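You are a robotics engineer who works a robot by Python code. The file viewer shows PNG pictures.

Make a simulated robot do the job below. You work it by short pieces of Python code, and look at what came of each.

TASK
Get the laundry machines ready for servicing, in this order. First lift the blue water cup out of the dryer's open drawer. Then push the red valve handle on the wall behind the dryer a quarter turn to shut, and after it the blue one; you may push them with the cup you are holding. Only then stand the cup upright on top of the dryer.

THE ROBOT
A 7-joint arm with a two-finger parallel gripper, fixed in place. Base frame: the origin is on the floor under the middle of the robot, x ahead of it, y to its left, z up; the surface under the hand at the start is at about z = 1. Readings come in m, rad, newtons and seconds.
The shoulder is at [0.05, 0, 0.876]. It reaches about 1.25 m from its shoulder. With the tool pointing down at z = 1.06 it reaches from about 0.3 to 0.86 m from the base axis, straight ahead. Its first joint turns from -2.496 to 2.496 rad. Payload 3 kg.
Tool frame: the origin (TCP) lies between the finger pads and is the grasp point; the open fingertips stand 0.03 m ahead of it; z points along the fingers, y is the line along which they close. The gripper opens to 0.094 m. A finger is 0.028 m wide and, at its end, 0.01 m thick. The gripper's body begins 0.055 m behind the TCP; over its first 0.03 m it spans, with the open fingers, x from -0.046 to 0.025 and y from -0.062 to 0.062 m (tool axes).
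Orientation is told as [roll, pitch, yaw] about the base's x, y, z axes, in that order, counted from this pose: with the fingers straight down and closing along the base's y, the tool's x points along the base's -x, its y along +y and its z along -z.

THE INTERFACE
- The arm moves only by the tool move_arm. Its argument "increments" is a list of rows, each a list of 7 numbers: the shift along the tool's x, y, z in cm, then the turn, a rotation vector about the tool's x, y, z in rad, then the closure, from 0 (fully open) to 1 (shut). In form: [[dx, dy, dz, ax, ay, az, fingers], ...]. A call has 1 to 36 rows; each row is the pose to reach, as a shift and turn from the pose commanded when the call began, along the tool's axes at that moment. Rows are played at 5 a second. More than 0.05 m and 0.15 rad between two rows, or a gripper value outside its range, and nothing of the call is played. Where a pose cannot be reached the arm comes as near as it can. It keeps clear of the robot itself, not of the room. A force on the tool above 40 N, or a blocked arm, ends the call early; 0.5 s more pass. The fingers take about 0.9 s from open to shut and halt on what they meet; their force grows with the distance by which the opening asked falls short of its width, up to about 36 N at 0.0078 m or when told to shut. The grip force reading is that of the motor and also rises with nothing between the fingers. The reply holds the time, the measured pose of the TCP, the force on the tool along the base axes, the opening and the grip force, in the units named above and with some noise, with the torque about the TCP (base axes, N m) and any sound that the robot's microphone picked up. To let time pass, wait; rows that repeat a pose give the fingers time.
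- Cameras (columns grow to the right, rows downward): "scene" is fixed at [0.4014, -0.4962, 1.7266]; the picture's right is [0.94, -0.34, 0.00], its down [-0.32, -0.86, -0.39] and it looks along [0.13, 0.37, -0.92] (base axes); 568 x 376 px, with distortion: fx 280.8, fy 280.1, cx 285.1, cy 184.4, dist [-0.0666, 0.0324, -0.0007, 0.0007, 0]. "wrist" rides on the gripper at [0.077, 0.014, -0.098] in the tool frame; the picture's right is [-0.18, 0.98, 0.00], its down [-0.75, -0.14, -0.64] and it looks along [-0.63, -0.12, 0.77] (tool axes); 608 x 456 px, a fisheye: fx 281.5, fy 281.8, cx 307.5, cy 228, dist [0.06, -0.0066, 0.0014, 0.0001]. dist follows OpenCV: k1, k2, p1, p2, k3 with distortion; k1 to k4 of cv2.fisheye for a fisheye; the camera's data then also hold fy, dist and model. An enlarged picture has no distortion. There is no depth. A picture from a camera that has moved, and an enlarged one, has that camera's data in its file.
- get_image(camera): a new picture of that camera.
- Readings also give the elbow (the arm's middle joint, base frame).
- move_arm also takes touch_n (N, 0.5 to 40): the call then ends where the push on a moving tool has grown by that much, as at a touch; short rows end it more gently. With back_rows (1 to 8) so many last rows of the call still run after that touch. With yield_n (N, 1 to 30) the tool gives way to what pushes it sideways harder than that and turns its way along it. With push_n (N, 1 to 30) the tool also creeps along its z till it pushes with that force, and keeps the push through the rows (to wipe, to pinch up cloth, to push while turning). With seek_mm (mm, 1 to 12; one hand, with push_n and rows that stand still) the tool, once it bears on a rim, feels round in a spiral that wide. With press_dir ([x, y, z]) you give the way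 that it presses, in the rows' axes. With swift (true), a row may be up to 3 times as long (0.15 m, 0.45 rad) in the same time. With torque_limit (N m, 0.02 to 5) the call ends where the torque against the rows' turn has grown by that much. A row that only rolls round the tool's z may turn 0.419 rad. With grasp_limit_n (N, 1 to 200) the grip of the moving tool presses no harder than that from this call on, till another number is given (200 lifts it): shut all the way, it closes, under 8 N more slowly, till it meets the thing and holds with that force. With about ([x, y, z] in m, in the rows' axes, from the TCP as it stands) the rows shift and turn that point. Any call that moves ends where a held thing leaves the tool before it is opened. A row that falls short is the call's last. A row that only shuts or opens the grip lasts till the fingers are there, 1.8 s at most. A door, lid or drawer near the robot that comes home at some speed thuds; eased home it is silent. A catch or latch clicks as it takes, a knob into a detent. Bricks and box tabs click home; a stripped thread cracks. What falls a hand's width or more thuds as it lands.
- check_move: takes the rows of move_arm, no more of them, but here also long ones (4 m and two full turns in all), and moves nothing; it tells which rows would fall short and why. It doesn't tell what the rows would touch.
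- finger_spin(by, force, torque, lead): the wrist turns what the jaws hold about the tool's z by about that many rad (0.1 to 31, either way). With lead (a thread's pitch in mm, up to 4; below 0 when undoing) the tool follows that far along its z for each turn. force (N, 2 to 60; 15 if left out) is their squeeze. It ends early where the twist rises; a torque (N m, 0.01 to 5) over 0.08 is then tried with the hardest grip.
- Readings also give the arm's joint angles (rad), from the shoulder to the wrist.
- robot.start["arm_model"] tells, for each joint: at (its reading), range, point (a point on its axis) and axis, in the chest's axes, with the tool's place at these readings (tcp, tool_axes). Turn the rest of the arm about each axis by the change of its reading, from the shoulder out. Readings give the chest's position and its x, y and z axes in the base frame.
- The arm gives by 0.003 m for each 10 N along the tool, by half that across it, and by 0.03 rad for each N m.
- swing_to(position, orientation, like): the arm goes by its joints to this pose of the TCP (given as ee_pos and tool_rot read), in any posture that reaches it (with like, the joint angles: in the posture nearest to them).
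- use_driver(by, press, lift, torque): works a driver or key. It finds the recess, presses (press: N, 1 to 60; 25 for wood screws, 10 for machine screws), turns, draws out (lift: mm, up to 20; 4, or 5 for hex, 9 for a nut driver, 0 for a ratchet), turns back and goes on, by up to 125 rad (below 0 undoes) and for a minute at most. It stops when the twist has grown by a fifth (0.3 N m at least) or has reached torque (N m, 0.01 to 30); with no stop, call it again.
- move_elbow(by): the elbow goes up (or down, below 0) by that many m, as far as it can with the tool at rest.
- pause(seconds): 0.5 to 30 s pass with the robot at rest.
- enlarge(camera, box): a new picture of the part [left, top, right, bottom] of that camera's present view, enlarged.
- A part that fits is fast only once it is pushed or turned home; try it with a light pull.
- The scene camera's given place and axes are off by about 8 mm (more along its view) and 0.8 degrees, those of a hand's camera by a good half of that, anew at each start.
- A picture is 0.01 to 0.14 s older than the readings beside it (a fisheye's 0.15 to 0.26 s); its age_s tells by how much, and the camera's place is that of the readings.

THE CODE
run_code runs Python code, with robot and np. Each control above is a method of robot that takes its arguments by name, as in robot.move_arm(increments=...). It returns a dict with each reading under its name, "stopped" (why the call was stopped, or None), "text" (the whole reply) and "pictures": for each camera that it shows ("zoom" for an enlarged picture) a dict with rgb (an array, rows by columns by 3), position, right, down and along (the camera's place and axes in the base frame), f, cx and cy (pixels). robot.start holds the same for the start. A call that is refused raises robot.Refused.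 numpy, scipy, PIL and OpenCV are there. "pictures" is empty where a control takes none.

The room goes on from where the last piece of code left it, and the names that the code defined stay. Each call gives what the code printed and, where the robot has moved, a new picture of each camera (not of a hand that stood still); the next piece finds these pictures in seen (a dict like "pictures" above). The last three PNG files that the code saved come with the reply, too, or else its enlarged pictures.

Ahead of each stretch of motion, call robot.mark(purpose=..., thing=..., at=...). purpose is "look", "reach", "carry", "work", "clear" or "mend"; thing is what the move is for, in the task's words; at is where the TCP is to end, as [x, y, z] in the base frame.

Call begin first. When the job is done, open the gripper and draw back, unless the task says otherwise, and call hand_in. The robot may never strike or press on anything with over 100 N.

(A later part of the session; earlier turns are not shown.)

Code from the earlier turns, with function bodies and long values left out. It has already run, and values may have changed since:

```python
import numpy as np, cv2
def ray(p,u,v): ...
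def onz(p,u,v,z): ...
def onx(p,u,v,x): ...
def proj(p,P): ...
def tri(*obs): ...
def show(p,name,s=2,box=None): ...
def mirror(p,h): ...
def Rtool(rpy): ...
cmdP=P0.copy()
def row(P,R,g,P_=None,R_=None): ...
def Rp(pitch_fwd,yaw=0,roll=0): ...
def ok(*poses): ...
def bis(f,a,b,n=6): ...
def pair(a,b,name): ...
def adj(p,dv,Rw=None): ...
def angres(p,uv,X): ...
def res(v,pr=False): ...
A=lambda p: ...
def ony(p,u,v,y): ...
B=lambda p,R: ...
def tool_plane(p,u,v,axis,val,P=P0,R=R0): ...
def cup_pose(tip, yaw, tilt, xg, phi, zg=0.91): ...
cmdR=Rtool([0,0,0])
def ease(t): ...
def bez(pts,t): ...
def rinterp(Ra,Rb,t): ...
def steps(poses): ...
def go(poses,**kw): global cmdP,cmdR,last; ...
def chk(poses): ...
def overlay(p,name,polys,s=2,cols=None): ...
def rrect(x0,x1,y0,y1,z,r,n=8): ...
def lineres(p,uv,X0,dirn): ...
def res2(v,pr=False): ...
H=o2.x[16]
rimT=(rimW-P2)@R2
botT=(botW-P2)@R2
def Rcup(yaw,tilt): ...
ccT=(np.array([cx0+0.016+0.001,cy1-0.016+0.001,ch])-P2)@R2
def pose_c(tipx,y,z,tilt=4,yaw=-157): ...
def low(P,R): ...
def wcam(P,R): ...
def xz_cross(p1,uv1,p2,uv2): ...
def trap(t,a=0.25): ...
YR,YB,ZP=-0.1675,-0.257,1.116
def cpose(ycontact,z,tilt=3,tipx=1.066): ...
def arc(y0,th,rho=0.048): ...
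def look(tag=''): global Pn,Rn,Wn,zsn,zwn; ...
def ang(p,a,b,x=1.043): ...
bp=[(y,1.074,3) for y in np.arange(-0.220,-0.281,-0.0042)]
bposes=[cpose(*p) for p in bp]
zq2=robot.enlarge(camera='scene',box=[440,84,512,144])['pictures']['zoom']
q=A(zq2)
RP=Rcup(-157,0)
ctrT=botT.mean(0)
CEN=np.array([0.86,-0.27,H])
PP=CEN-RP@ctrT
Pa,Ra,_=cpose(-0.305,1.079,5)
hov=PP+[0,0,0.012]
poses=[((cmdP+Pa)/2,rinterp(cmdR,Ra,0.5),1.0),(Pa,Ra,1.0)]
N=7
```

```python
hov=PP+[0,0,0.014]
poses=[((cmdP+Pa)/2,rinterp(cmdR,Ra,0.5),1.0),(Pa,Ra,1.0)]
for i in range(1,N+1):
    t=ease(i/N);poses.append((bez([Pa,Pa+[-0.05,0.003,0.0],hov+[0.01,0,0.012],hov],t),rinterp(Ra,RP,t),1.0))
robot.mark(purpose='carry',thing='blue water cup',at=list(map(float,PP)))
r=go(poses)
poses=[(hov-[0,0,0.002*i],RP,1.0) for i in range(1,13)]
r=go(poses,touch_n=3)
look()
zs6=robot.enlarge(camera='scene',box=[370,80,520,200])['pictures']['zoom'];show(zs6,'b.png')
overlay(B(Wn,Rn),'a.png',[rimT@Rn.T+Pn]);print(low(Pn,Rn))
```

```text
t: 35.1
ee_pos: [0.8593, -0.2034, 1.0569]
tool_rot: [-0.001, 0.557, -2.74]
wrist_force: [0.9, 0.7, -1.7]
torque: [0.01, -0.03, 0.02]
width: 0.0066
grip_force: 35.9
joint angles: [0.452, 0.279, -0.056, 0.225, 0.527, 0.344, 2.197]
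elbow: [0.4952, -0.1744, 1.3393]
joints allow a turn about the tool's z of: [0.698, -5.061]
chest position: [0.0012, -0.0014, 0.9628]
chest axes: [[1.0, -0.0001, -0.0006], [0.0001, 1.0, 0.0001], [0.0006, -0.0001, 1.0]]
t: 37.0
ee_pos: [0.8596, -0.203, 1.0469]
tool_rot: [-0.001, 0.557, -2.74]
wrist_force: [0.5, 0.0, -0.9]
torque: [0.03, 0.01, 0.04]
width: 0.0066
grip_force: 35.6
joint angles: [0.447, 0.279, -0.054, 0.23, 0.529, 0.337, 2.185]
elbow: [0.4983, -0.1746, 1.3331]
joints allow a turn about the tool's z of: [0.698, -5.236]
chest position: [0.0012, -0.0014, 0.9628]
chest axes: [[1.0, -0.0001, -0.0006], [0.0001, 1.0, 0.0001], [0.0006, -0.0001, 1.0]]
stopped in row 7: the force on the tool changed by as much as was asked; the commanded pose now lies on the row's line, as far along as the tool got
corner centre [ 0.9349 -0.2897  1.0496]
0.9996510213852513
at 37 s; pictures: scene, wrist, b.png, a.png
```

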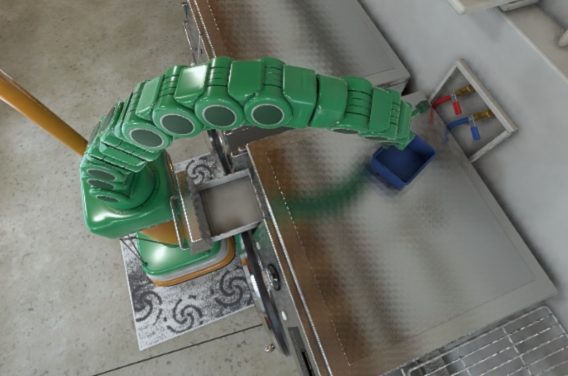

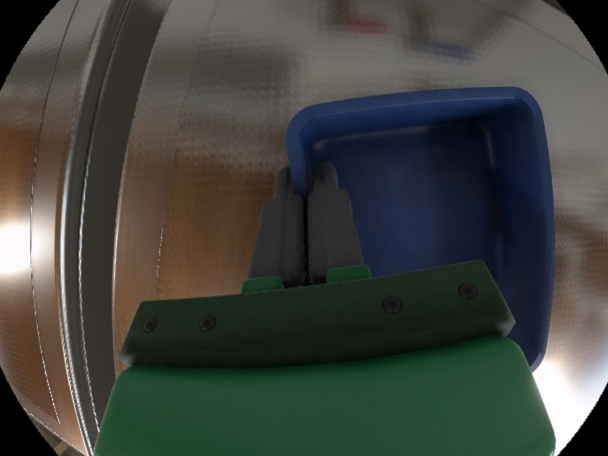

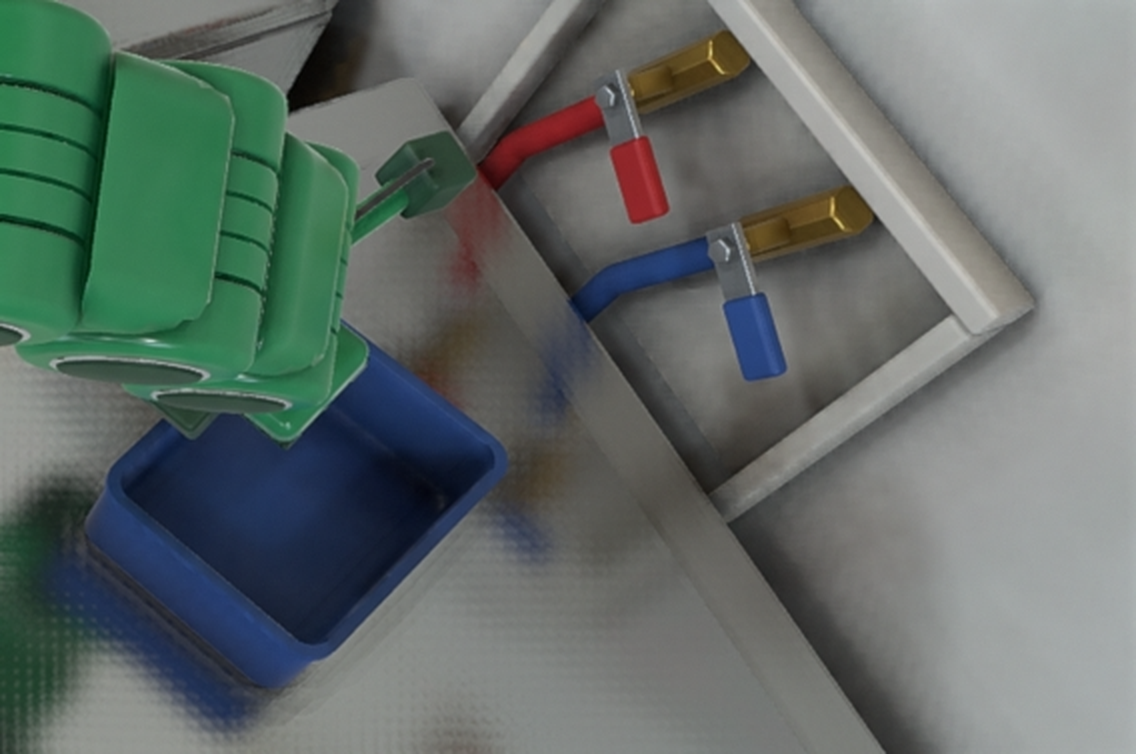

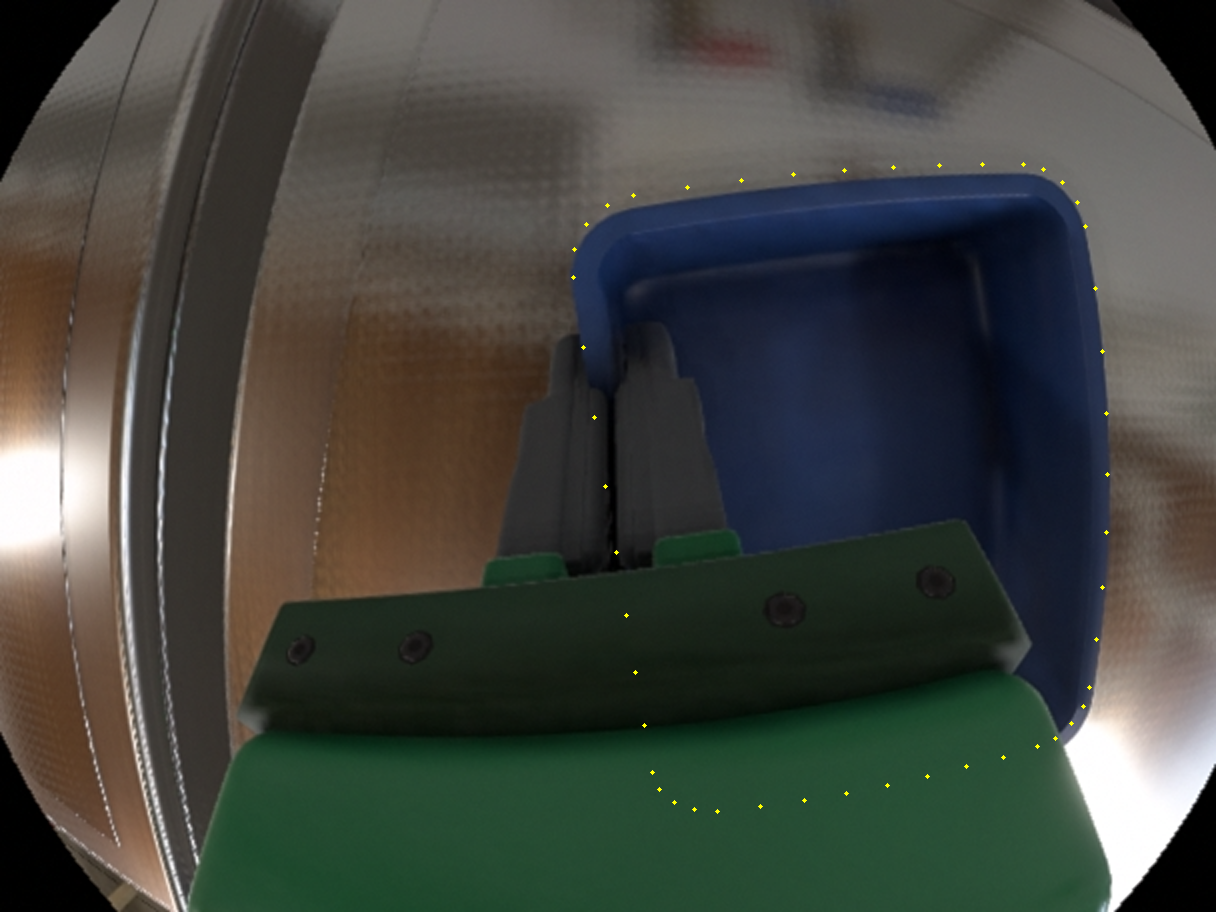

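```python
r=robot.pause(seconds=0.8);print(r['text'])
zs7=robot.enlarge(camera='scene',box=[366,140,436,196])['pictures']['zoom'];show(zs7,'a.png')
```

```text
t: 37.8
ee_pos: [0.8595, -0.2029, 1.0469]
tool_rot: [-0.001, 0.557, -2.74]
wrist_force: [-0.7, -0.3, -1.9]
mean force: [-0.03, -0.25, -0.34]
torque: [0.05, -0.03, 0.02]
width: 0.0066
grip_force: 36.1
joint angles: [0.447, 0.279, -0.054, 0.23, 0.529, 0.337, 2.185]
elbow: [0.4983, -0.1746, 1.3331]
chest position: [0.0012, -0.0014, 0.9628]
chest axes: [[1.0, -0.0001, -0.0006], [0.0001, 1.0, 0.0001], [0.0006, -0.0001, 1.0]]
at 38 s; pictures: scene, wrist, a.png
```

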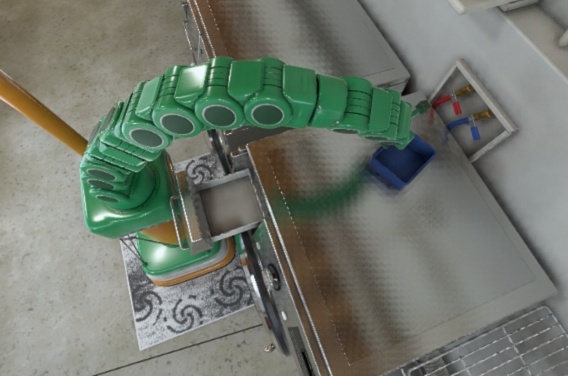

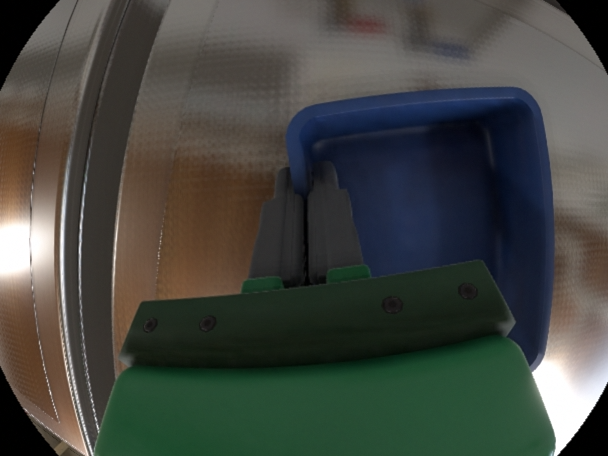

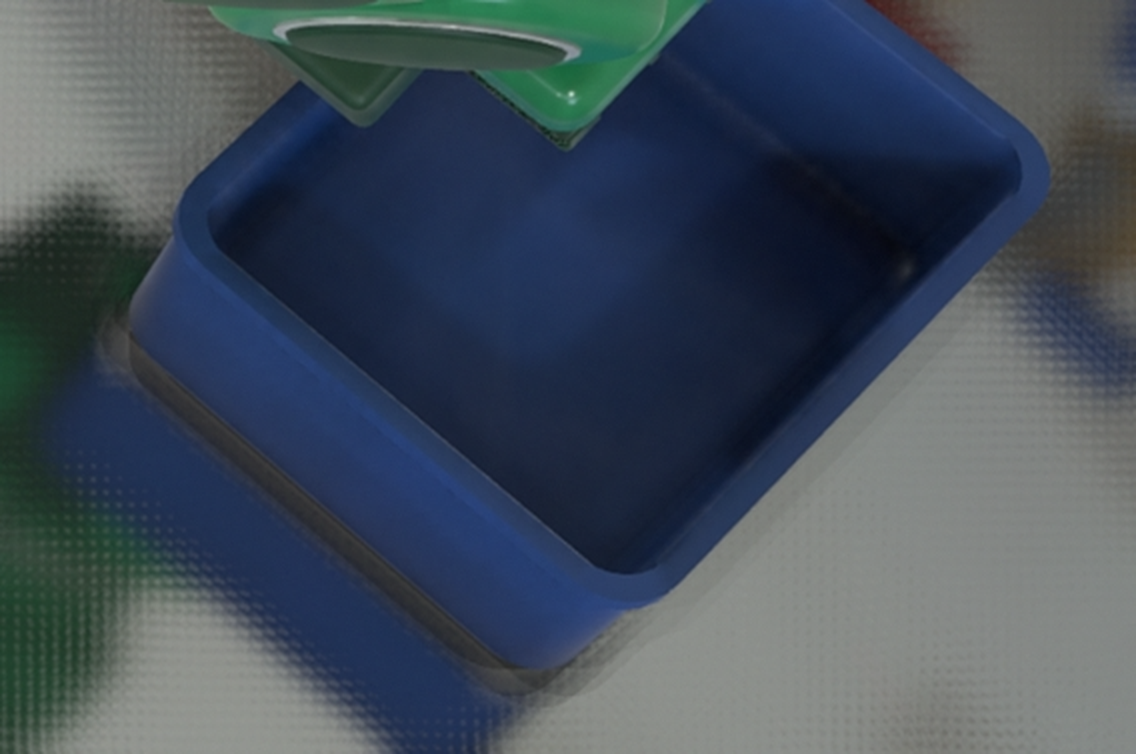

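```python
cmdR=RP.copy()
c0=cmdP.copy()
poses=[(c0-[0,0,0.0015*i],RP,1.0) for i in range(1,9)]
r=go(poses,touch_n=5)
Rn=Rtool(last['tool_rot']);Pn=np.array(last['ee_pos']);print(low(Pn,Rn))
zs7=robot.enlarge(camera='scene',box=[366,140,436,196])['pictures']['zoom'];show(zs7,'a.png')
```

```text
t: 39.1
ee_pos: [0.8594, -0.2042, 1.048]
tool_rot: [-0.001, 0.557, -2.74]
wrist_force: [0.5, -0.5, -0.4]
torque: [0.01, 0.01, 0.0]
width: 0.0066
grip_force: 36.0
joint angles: [0.447, 0.279, -0.052, 0.23, 0.529, 0.337, 2.183]
elbow: [0.4978, -0.1745, 1.3362]
joints allow a turn about the tool's z of: [0.698, -5.236]
chest position: [0.0012, -0.0014, 0.9628]
chest axes: [[1.0, -0.0001, -0.0006], [0.0001, 1.0, 0.0001], [0.0006, -0.0001, 1.0]]
stopped in row 4: the force on the tool changed by as much as was asked; the commanded pose now lies on the row's line, as far along as the tool got
1.0007510213852513
at 39 s; pictures: scene, wrist, a.png
```

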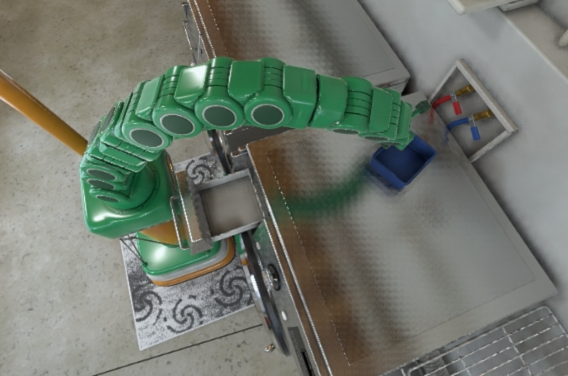

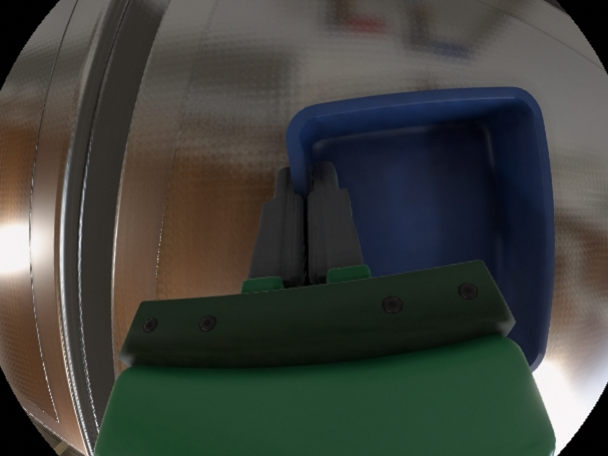

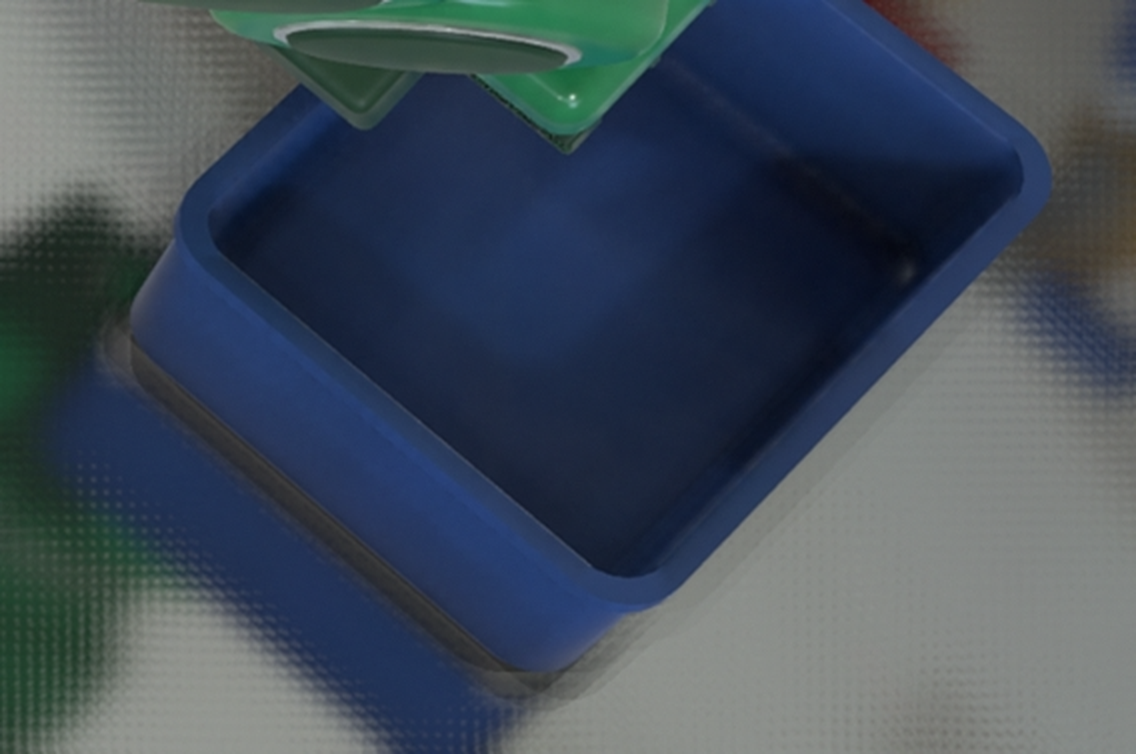

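```python
cmdR=RP.copy();c0=cmdP.copy()
END=c0+[-0.13,-0.02,0.16]
robot.mark(purpose='clear',thing='blue water cup',at=list(map(float,END)))
poses=[(c0,RP,0.8),(c0,RP,0.6),(c0,RP,0.5)]
N=9
for i in range(1,N+1):
    t=ease(i/N);poses.append((bez([c0,c0-0.07*RP[:,2]+[0,0,0.02],END],t),RP,0.5*max(0,1-i/6)))
print(steps(poses),chk(poses))
r=go(poses)
zf=robot.enlarge(camera='scene',box=[355,70,535,200])['pictures']['zoom'];show(zf,'a.png')
zf2=robot.enlarge(camera='scene',box=[420,70,514,140])['pictures']['zoom'];show(zf2,'b.png')
zf3=robot.enlarge(camera='scene',box=[160,140,300,280])['pictures']['zoom'];show(zf3,'c.png',1)
```

```text
(np.float64(0.0347470996308542), 0.0) every row is in reach
t: 42.4
ee_pos: [0.7298, -0.225, 1.2091]
tool_rot: [-0.004, 0.56, -2.742]
wrist_force: [0.6, -0.2, -0.2]
torque: [-0.01, -0.01, 0.02]
width: 0.0936
grip_force: 0.1
joint angles: [0.501, 0.162, -0.007, 0.276, 0.471, 0.407, 2.162]
elbow: [0.3705, -0.1686, 1.4596]
joints allow a turn about the tool's z of: [0.873, -5.236]
chest position: [0.001, -0.0014, 0.9628]
chest axes: [[1.0, -0.0001, -0.0005], [0.0001, 1.0, 0.0001], [0.0005, -0.0001, 1.0]]
at 42 s; pictures: scene, wrist, a.png, b.png, c.png
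```

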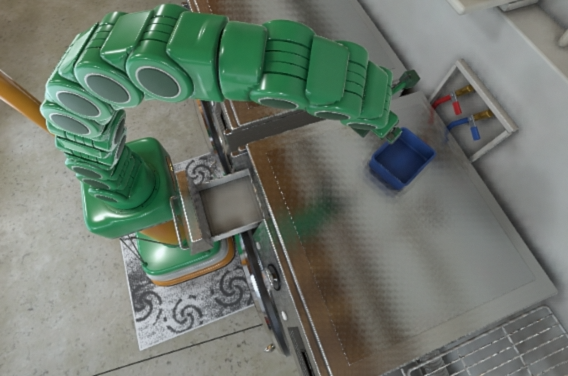

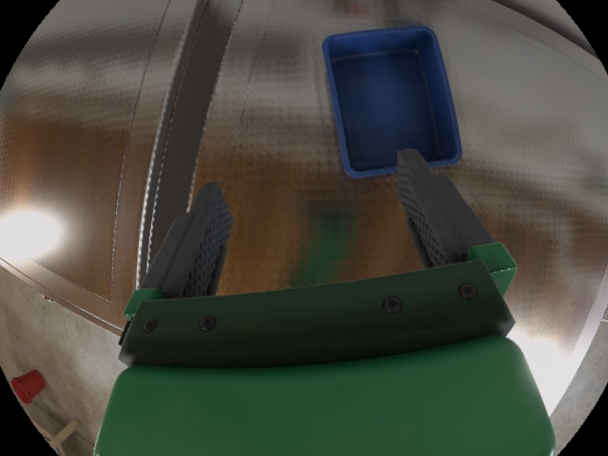

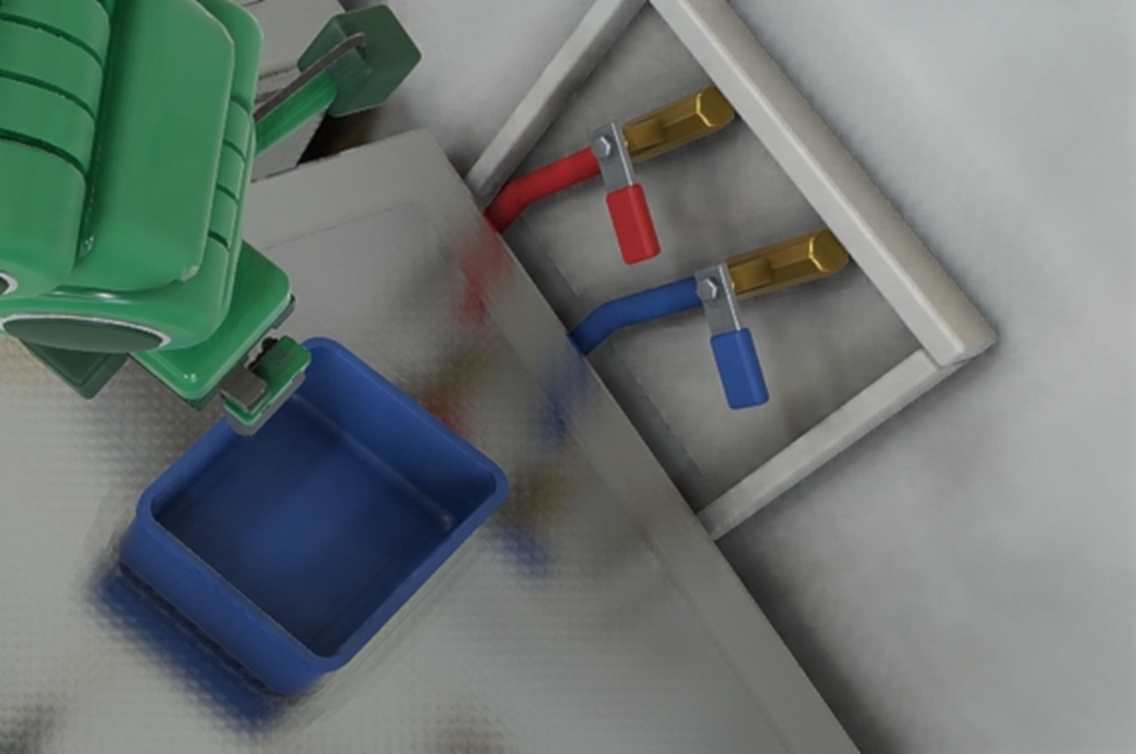

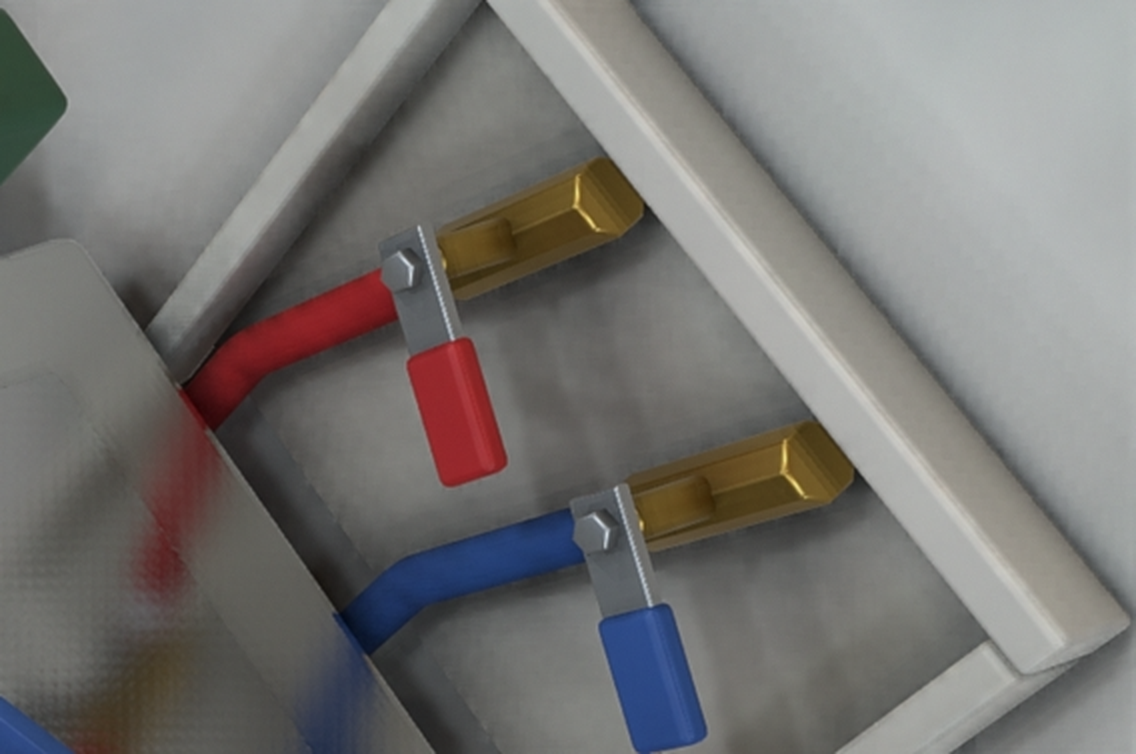

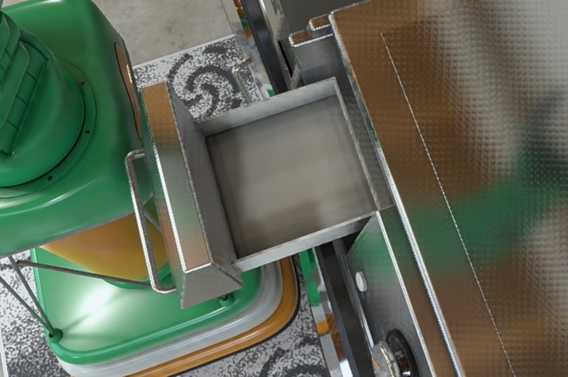

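```python
q=A(zf2)
print('red',ang(q,(407,368),(443,483))[0],ang(q,(430,226),(463,338),1.048)[0],'blue',ang(q,(599,627),(635,747))[0],ang(q,(627,485),(659,603),1.048)[0])
```

```text
red -67.3 -66.2 blue -66.6 -64.9
at 42 s; pictures: none, as the robot has not moved
```

Request:
hand_in()

```text
Handed in.
```

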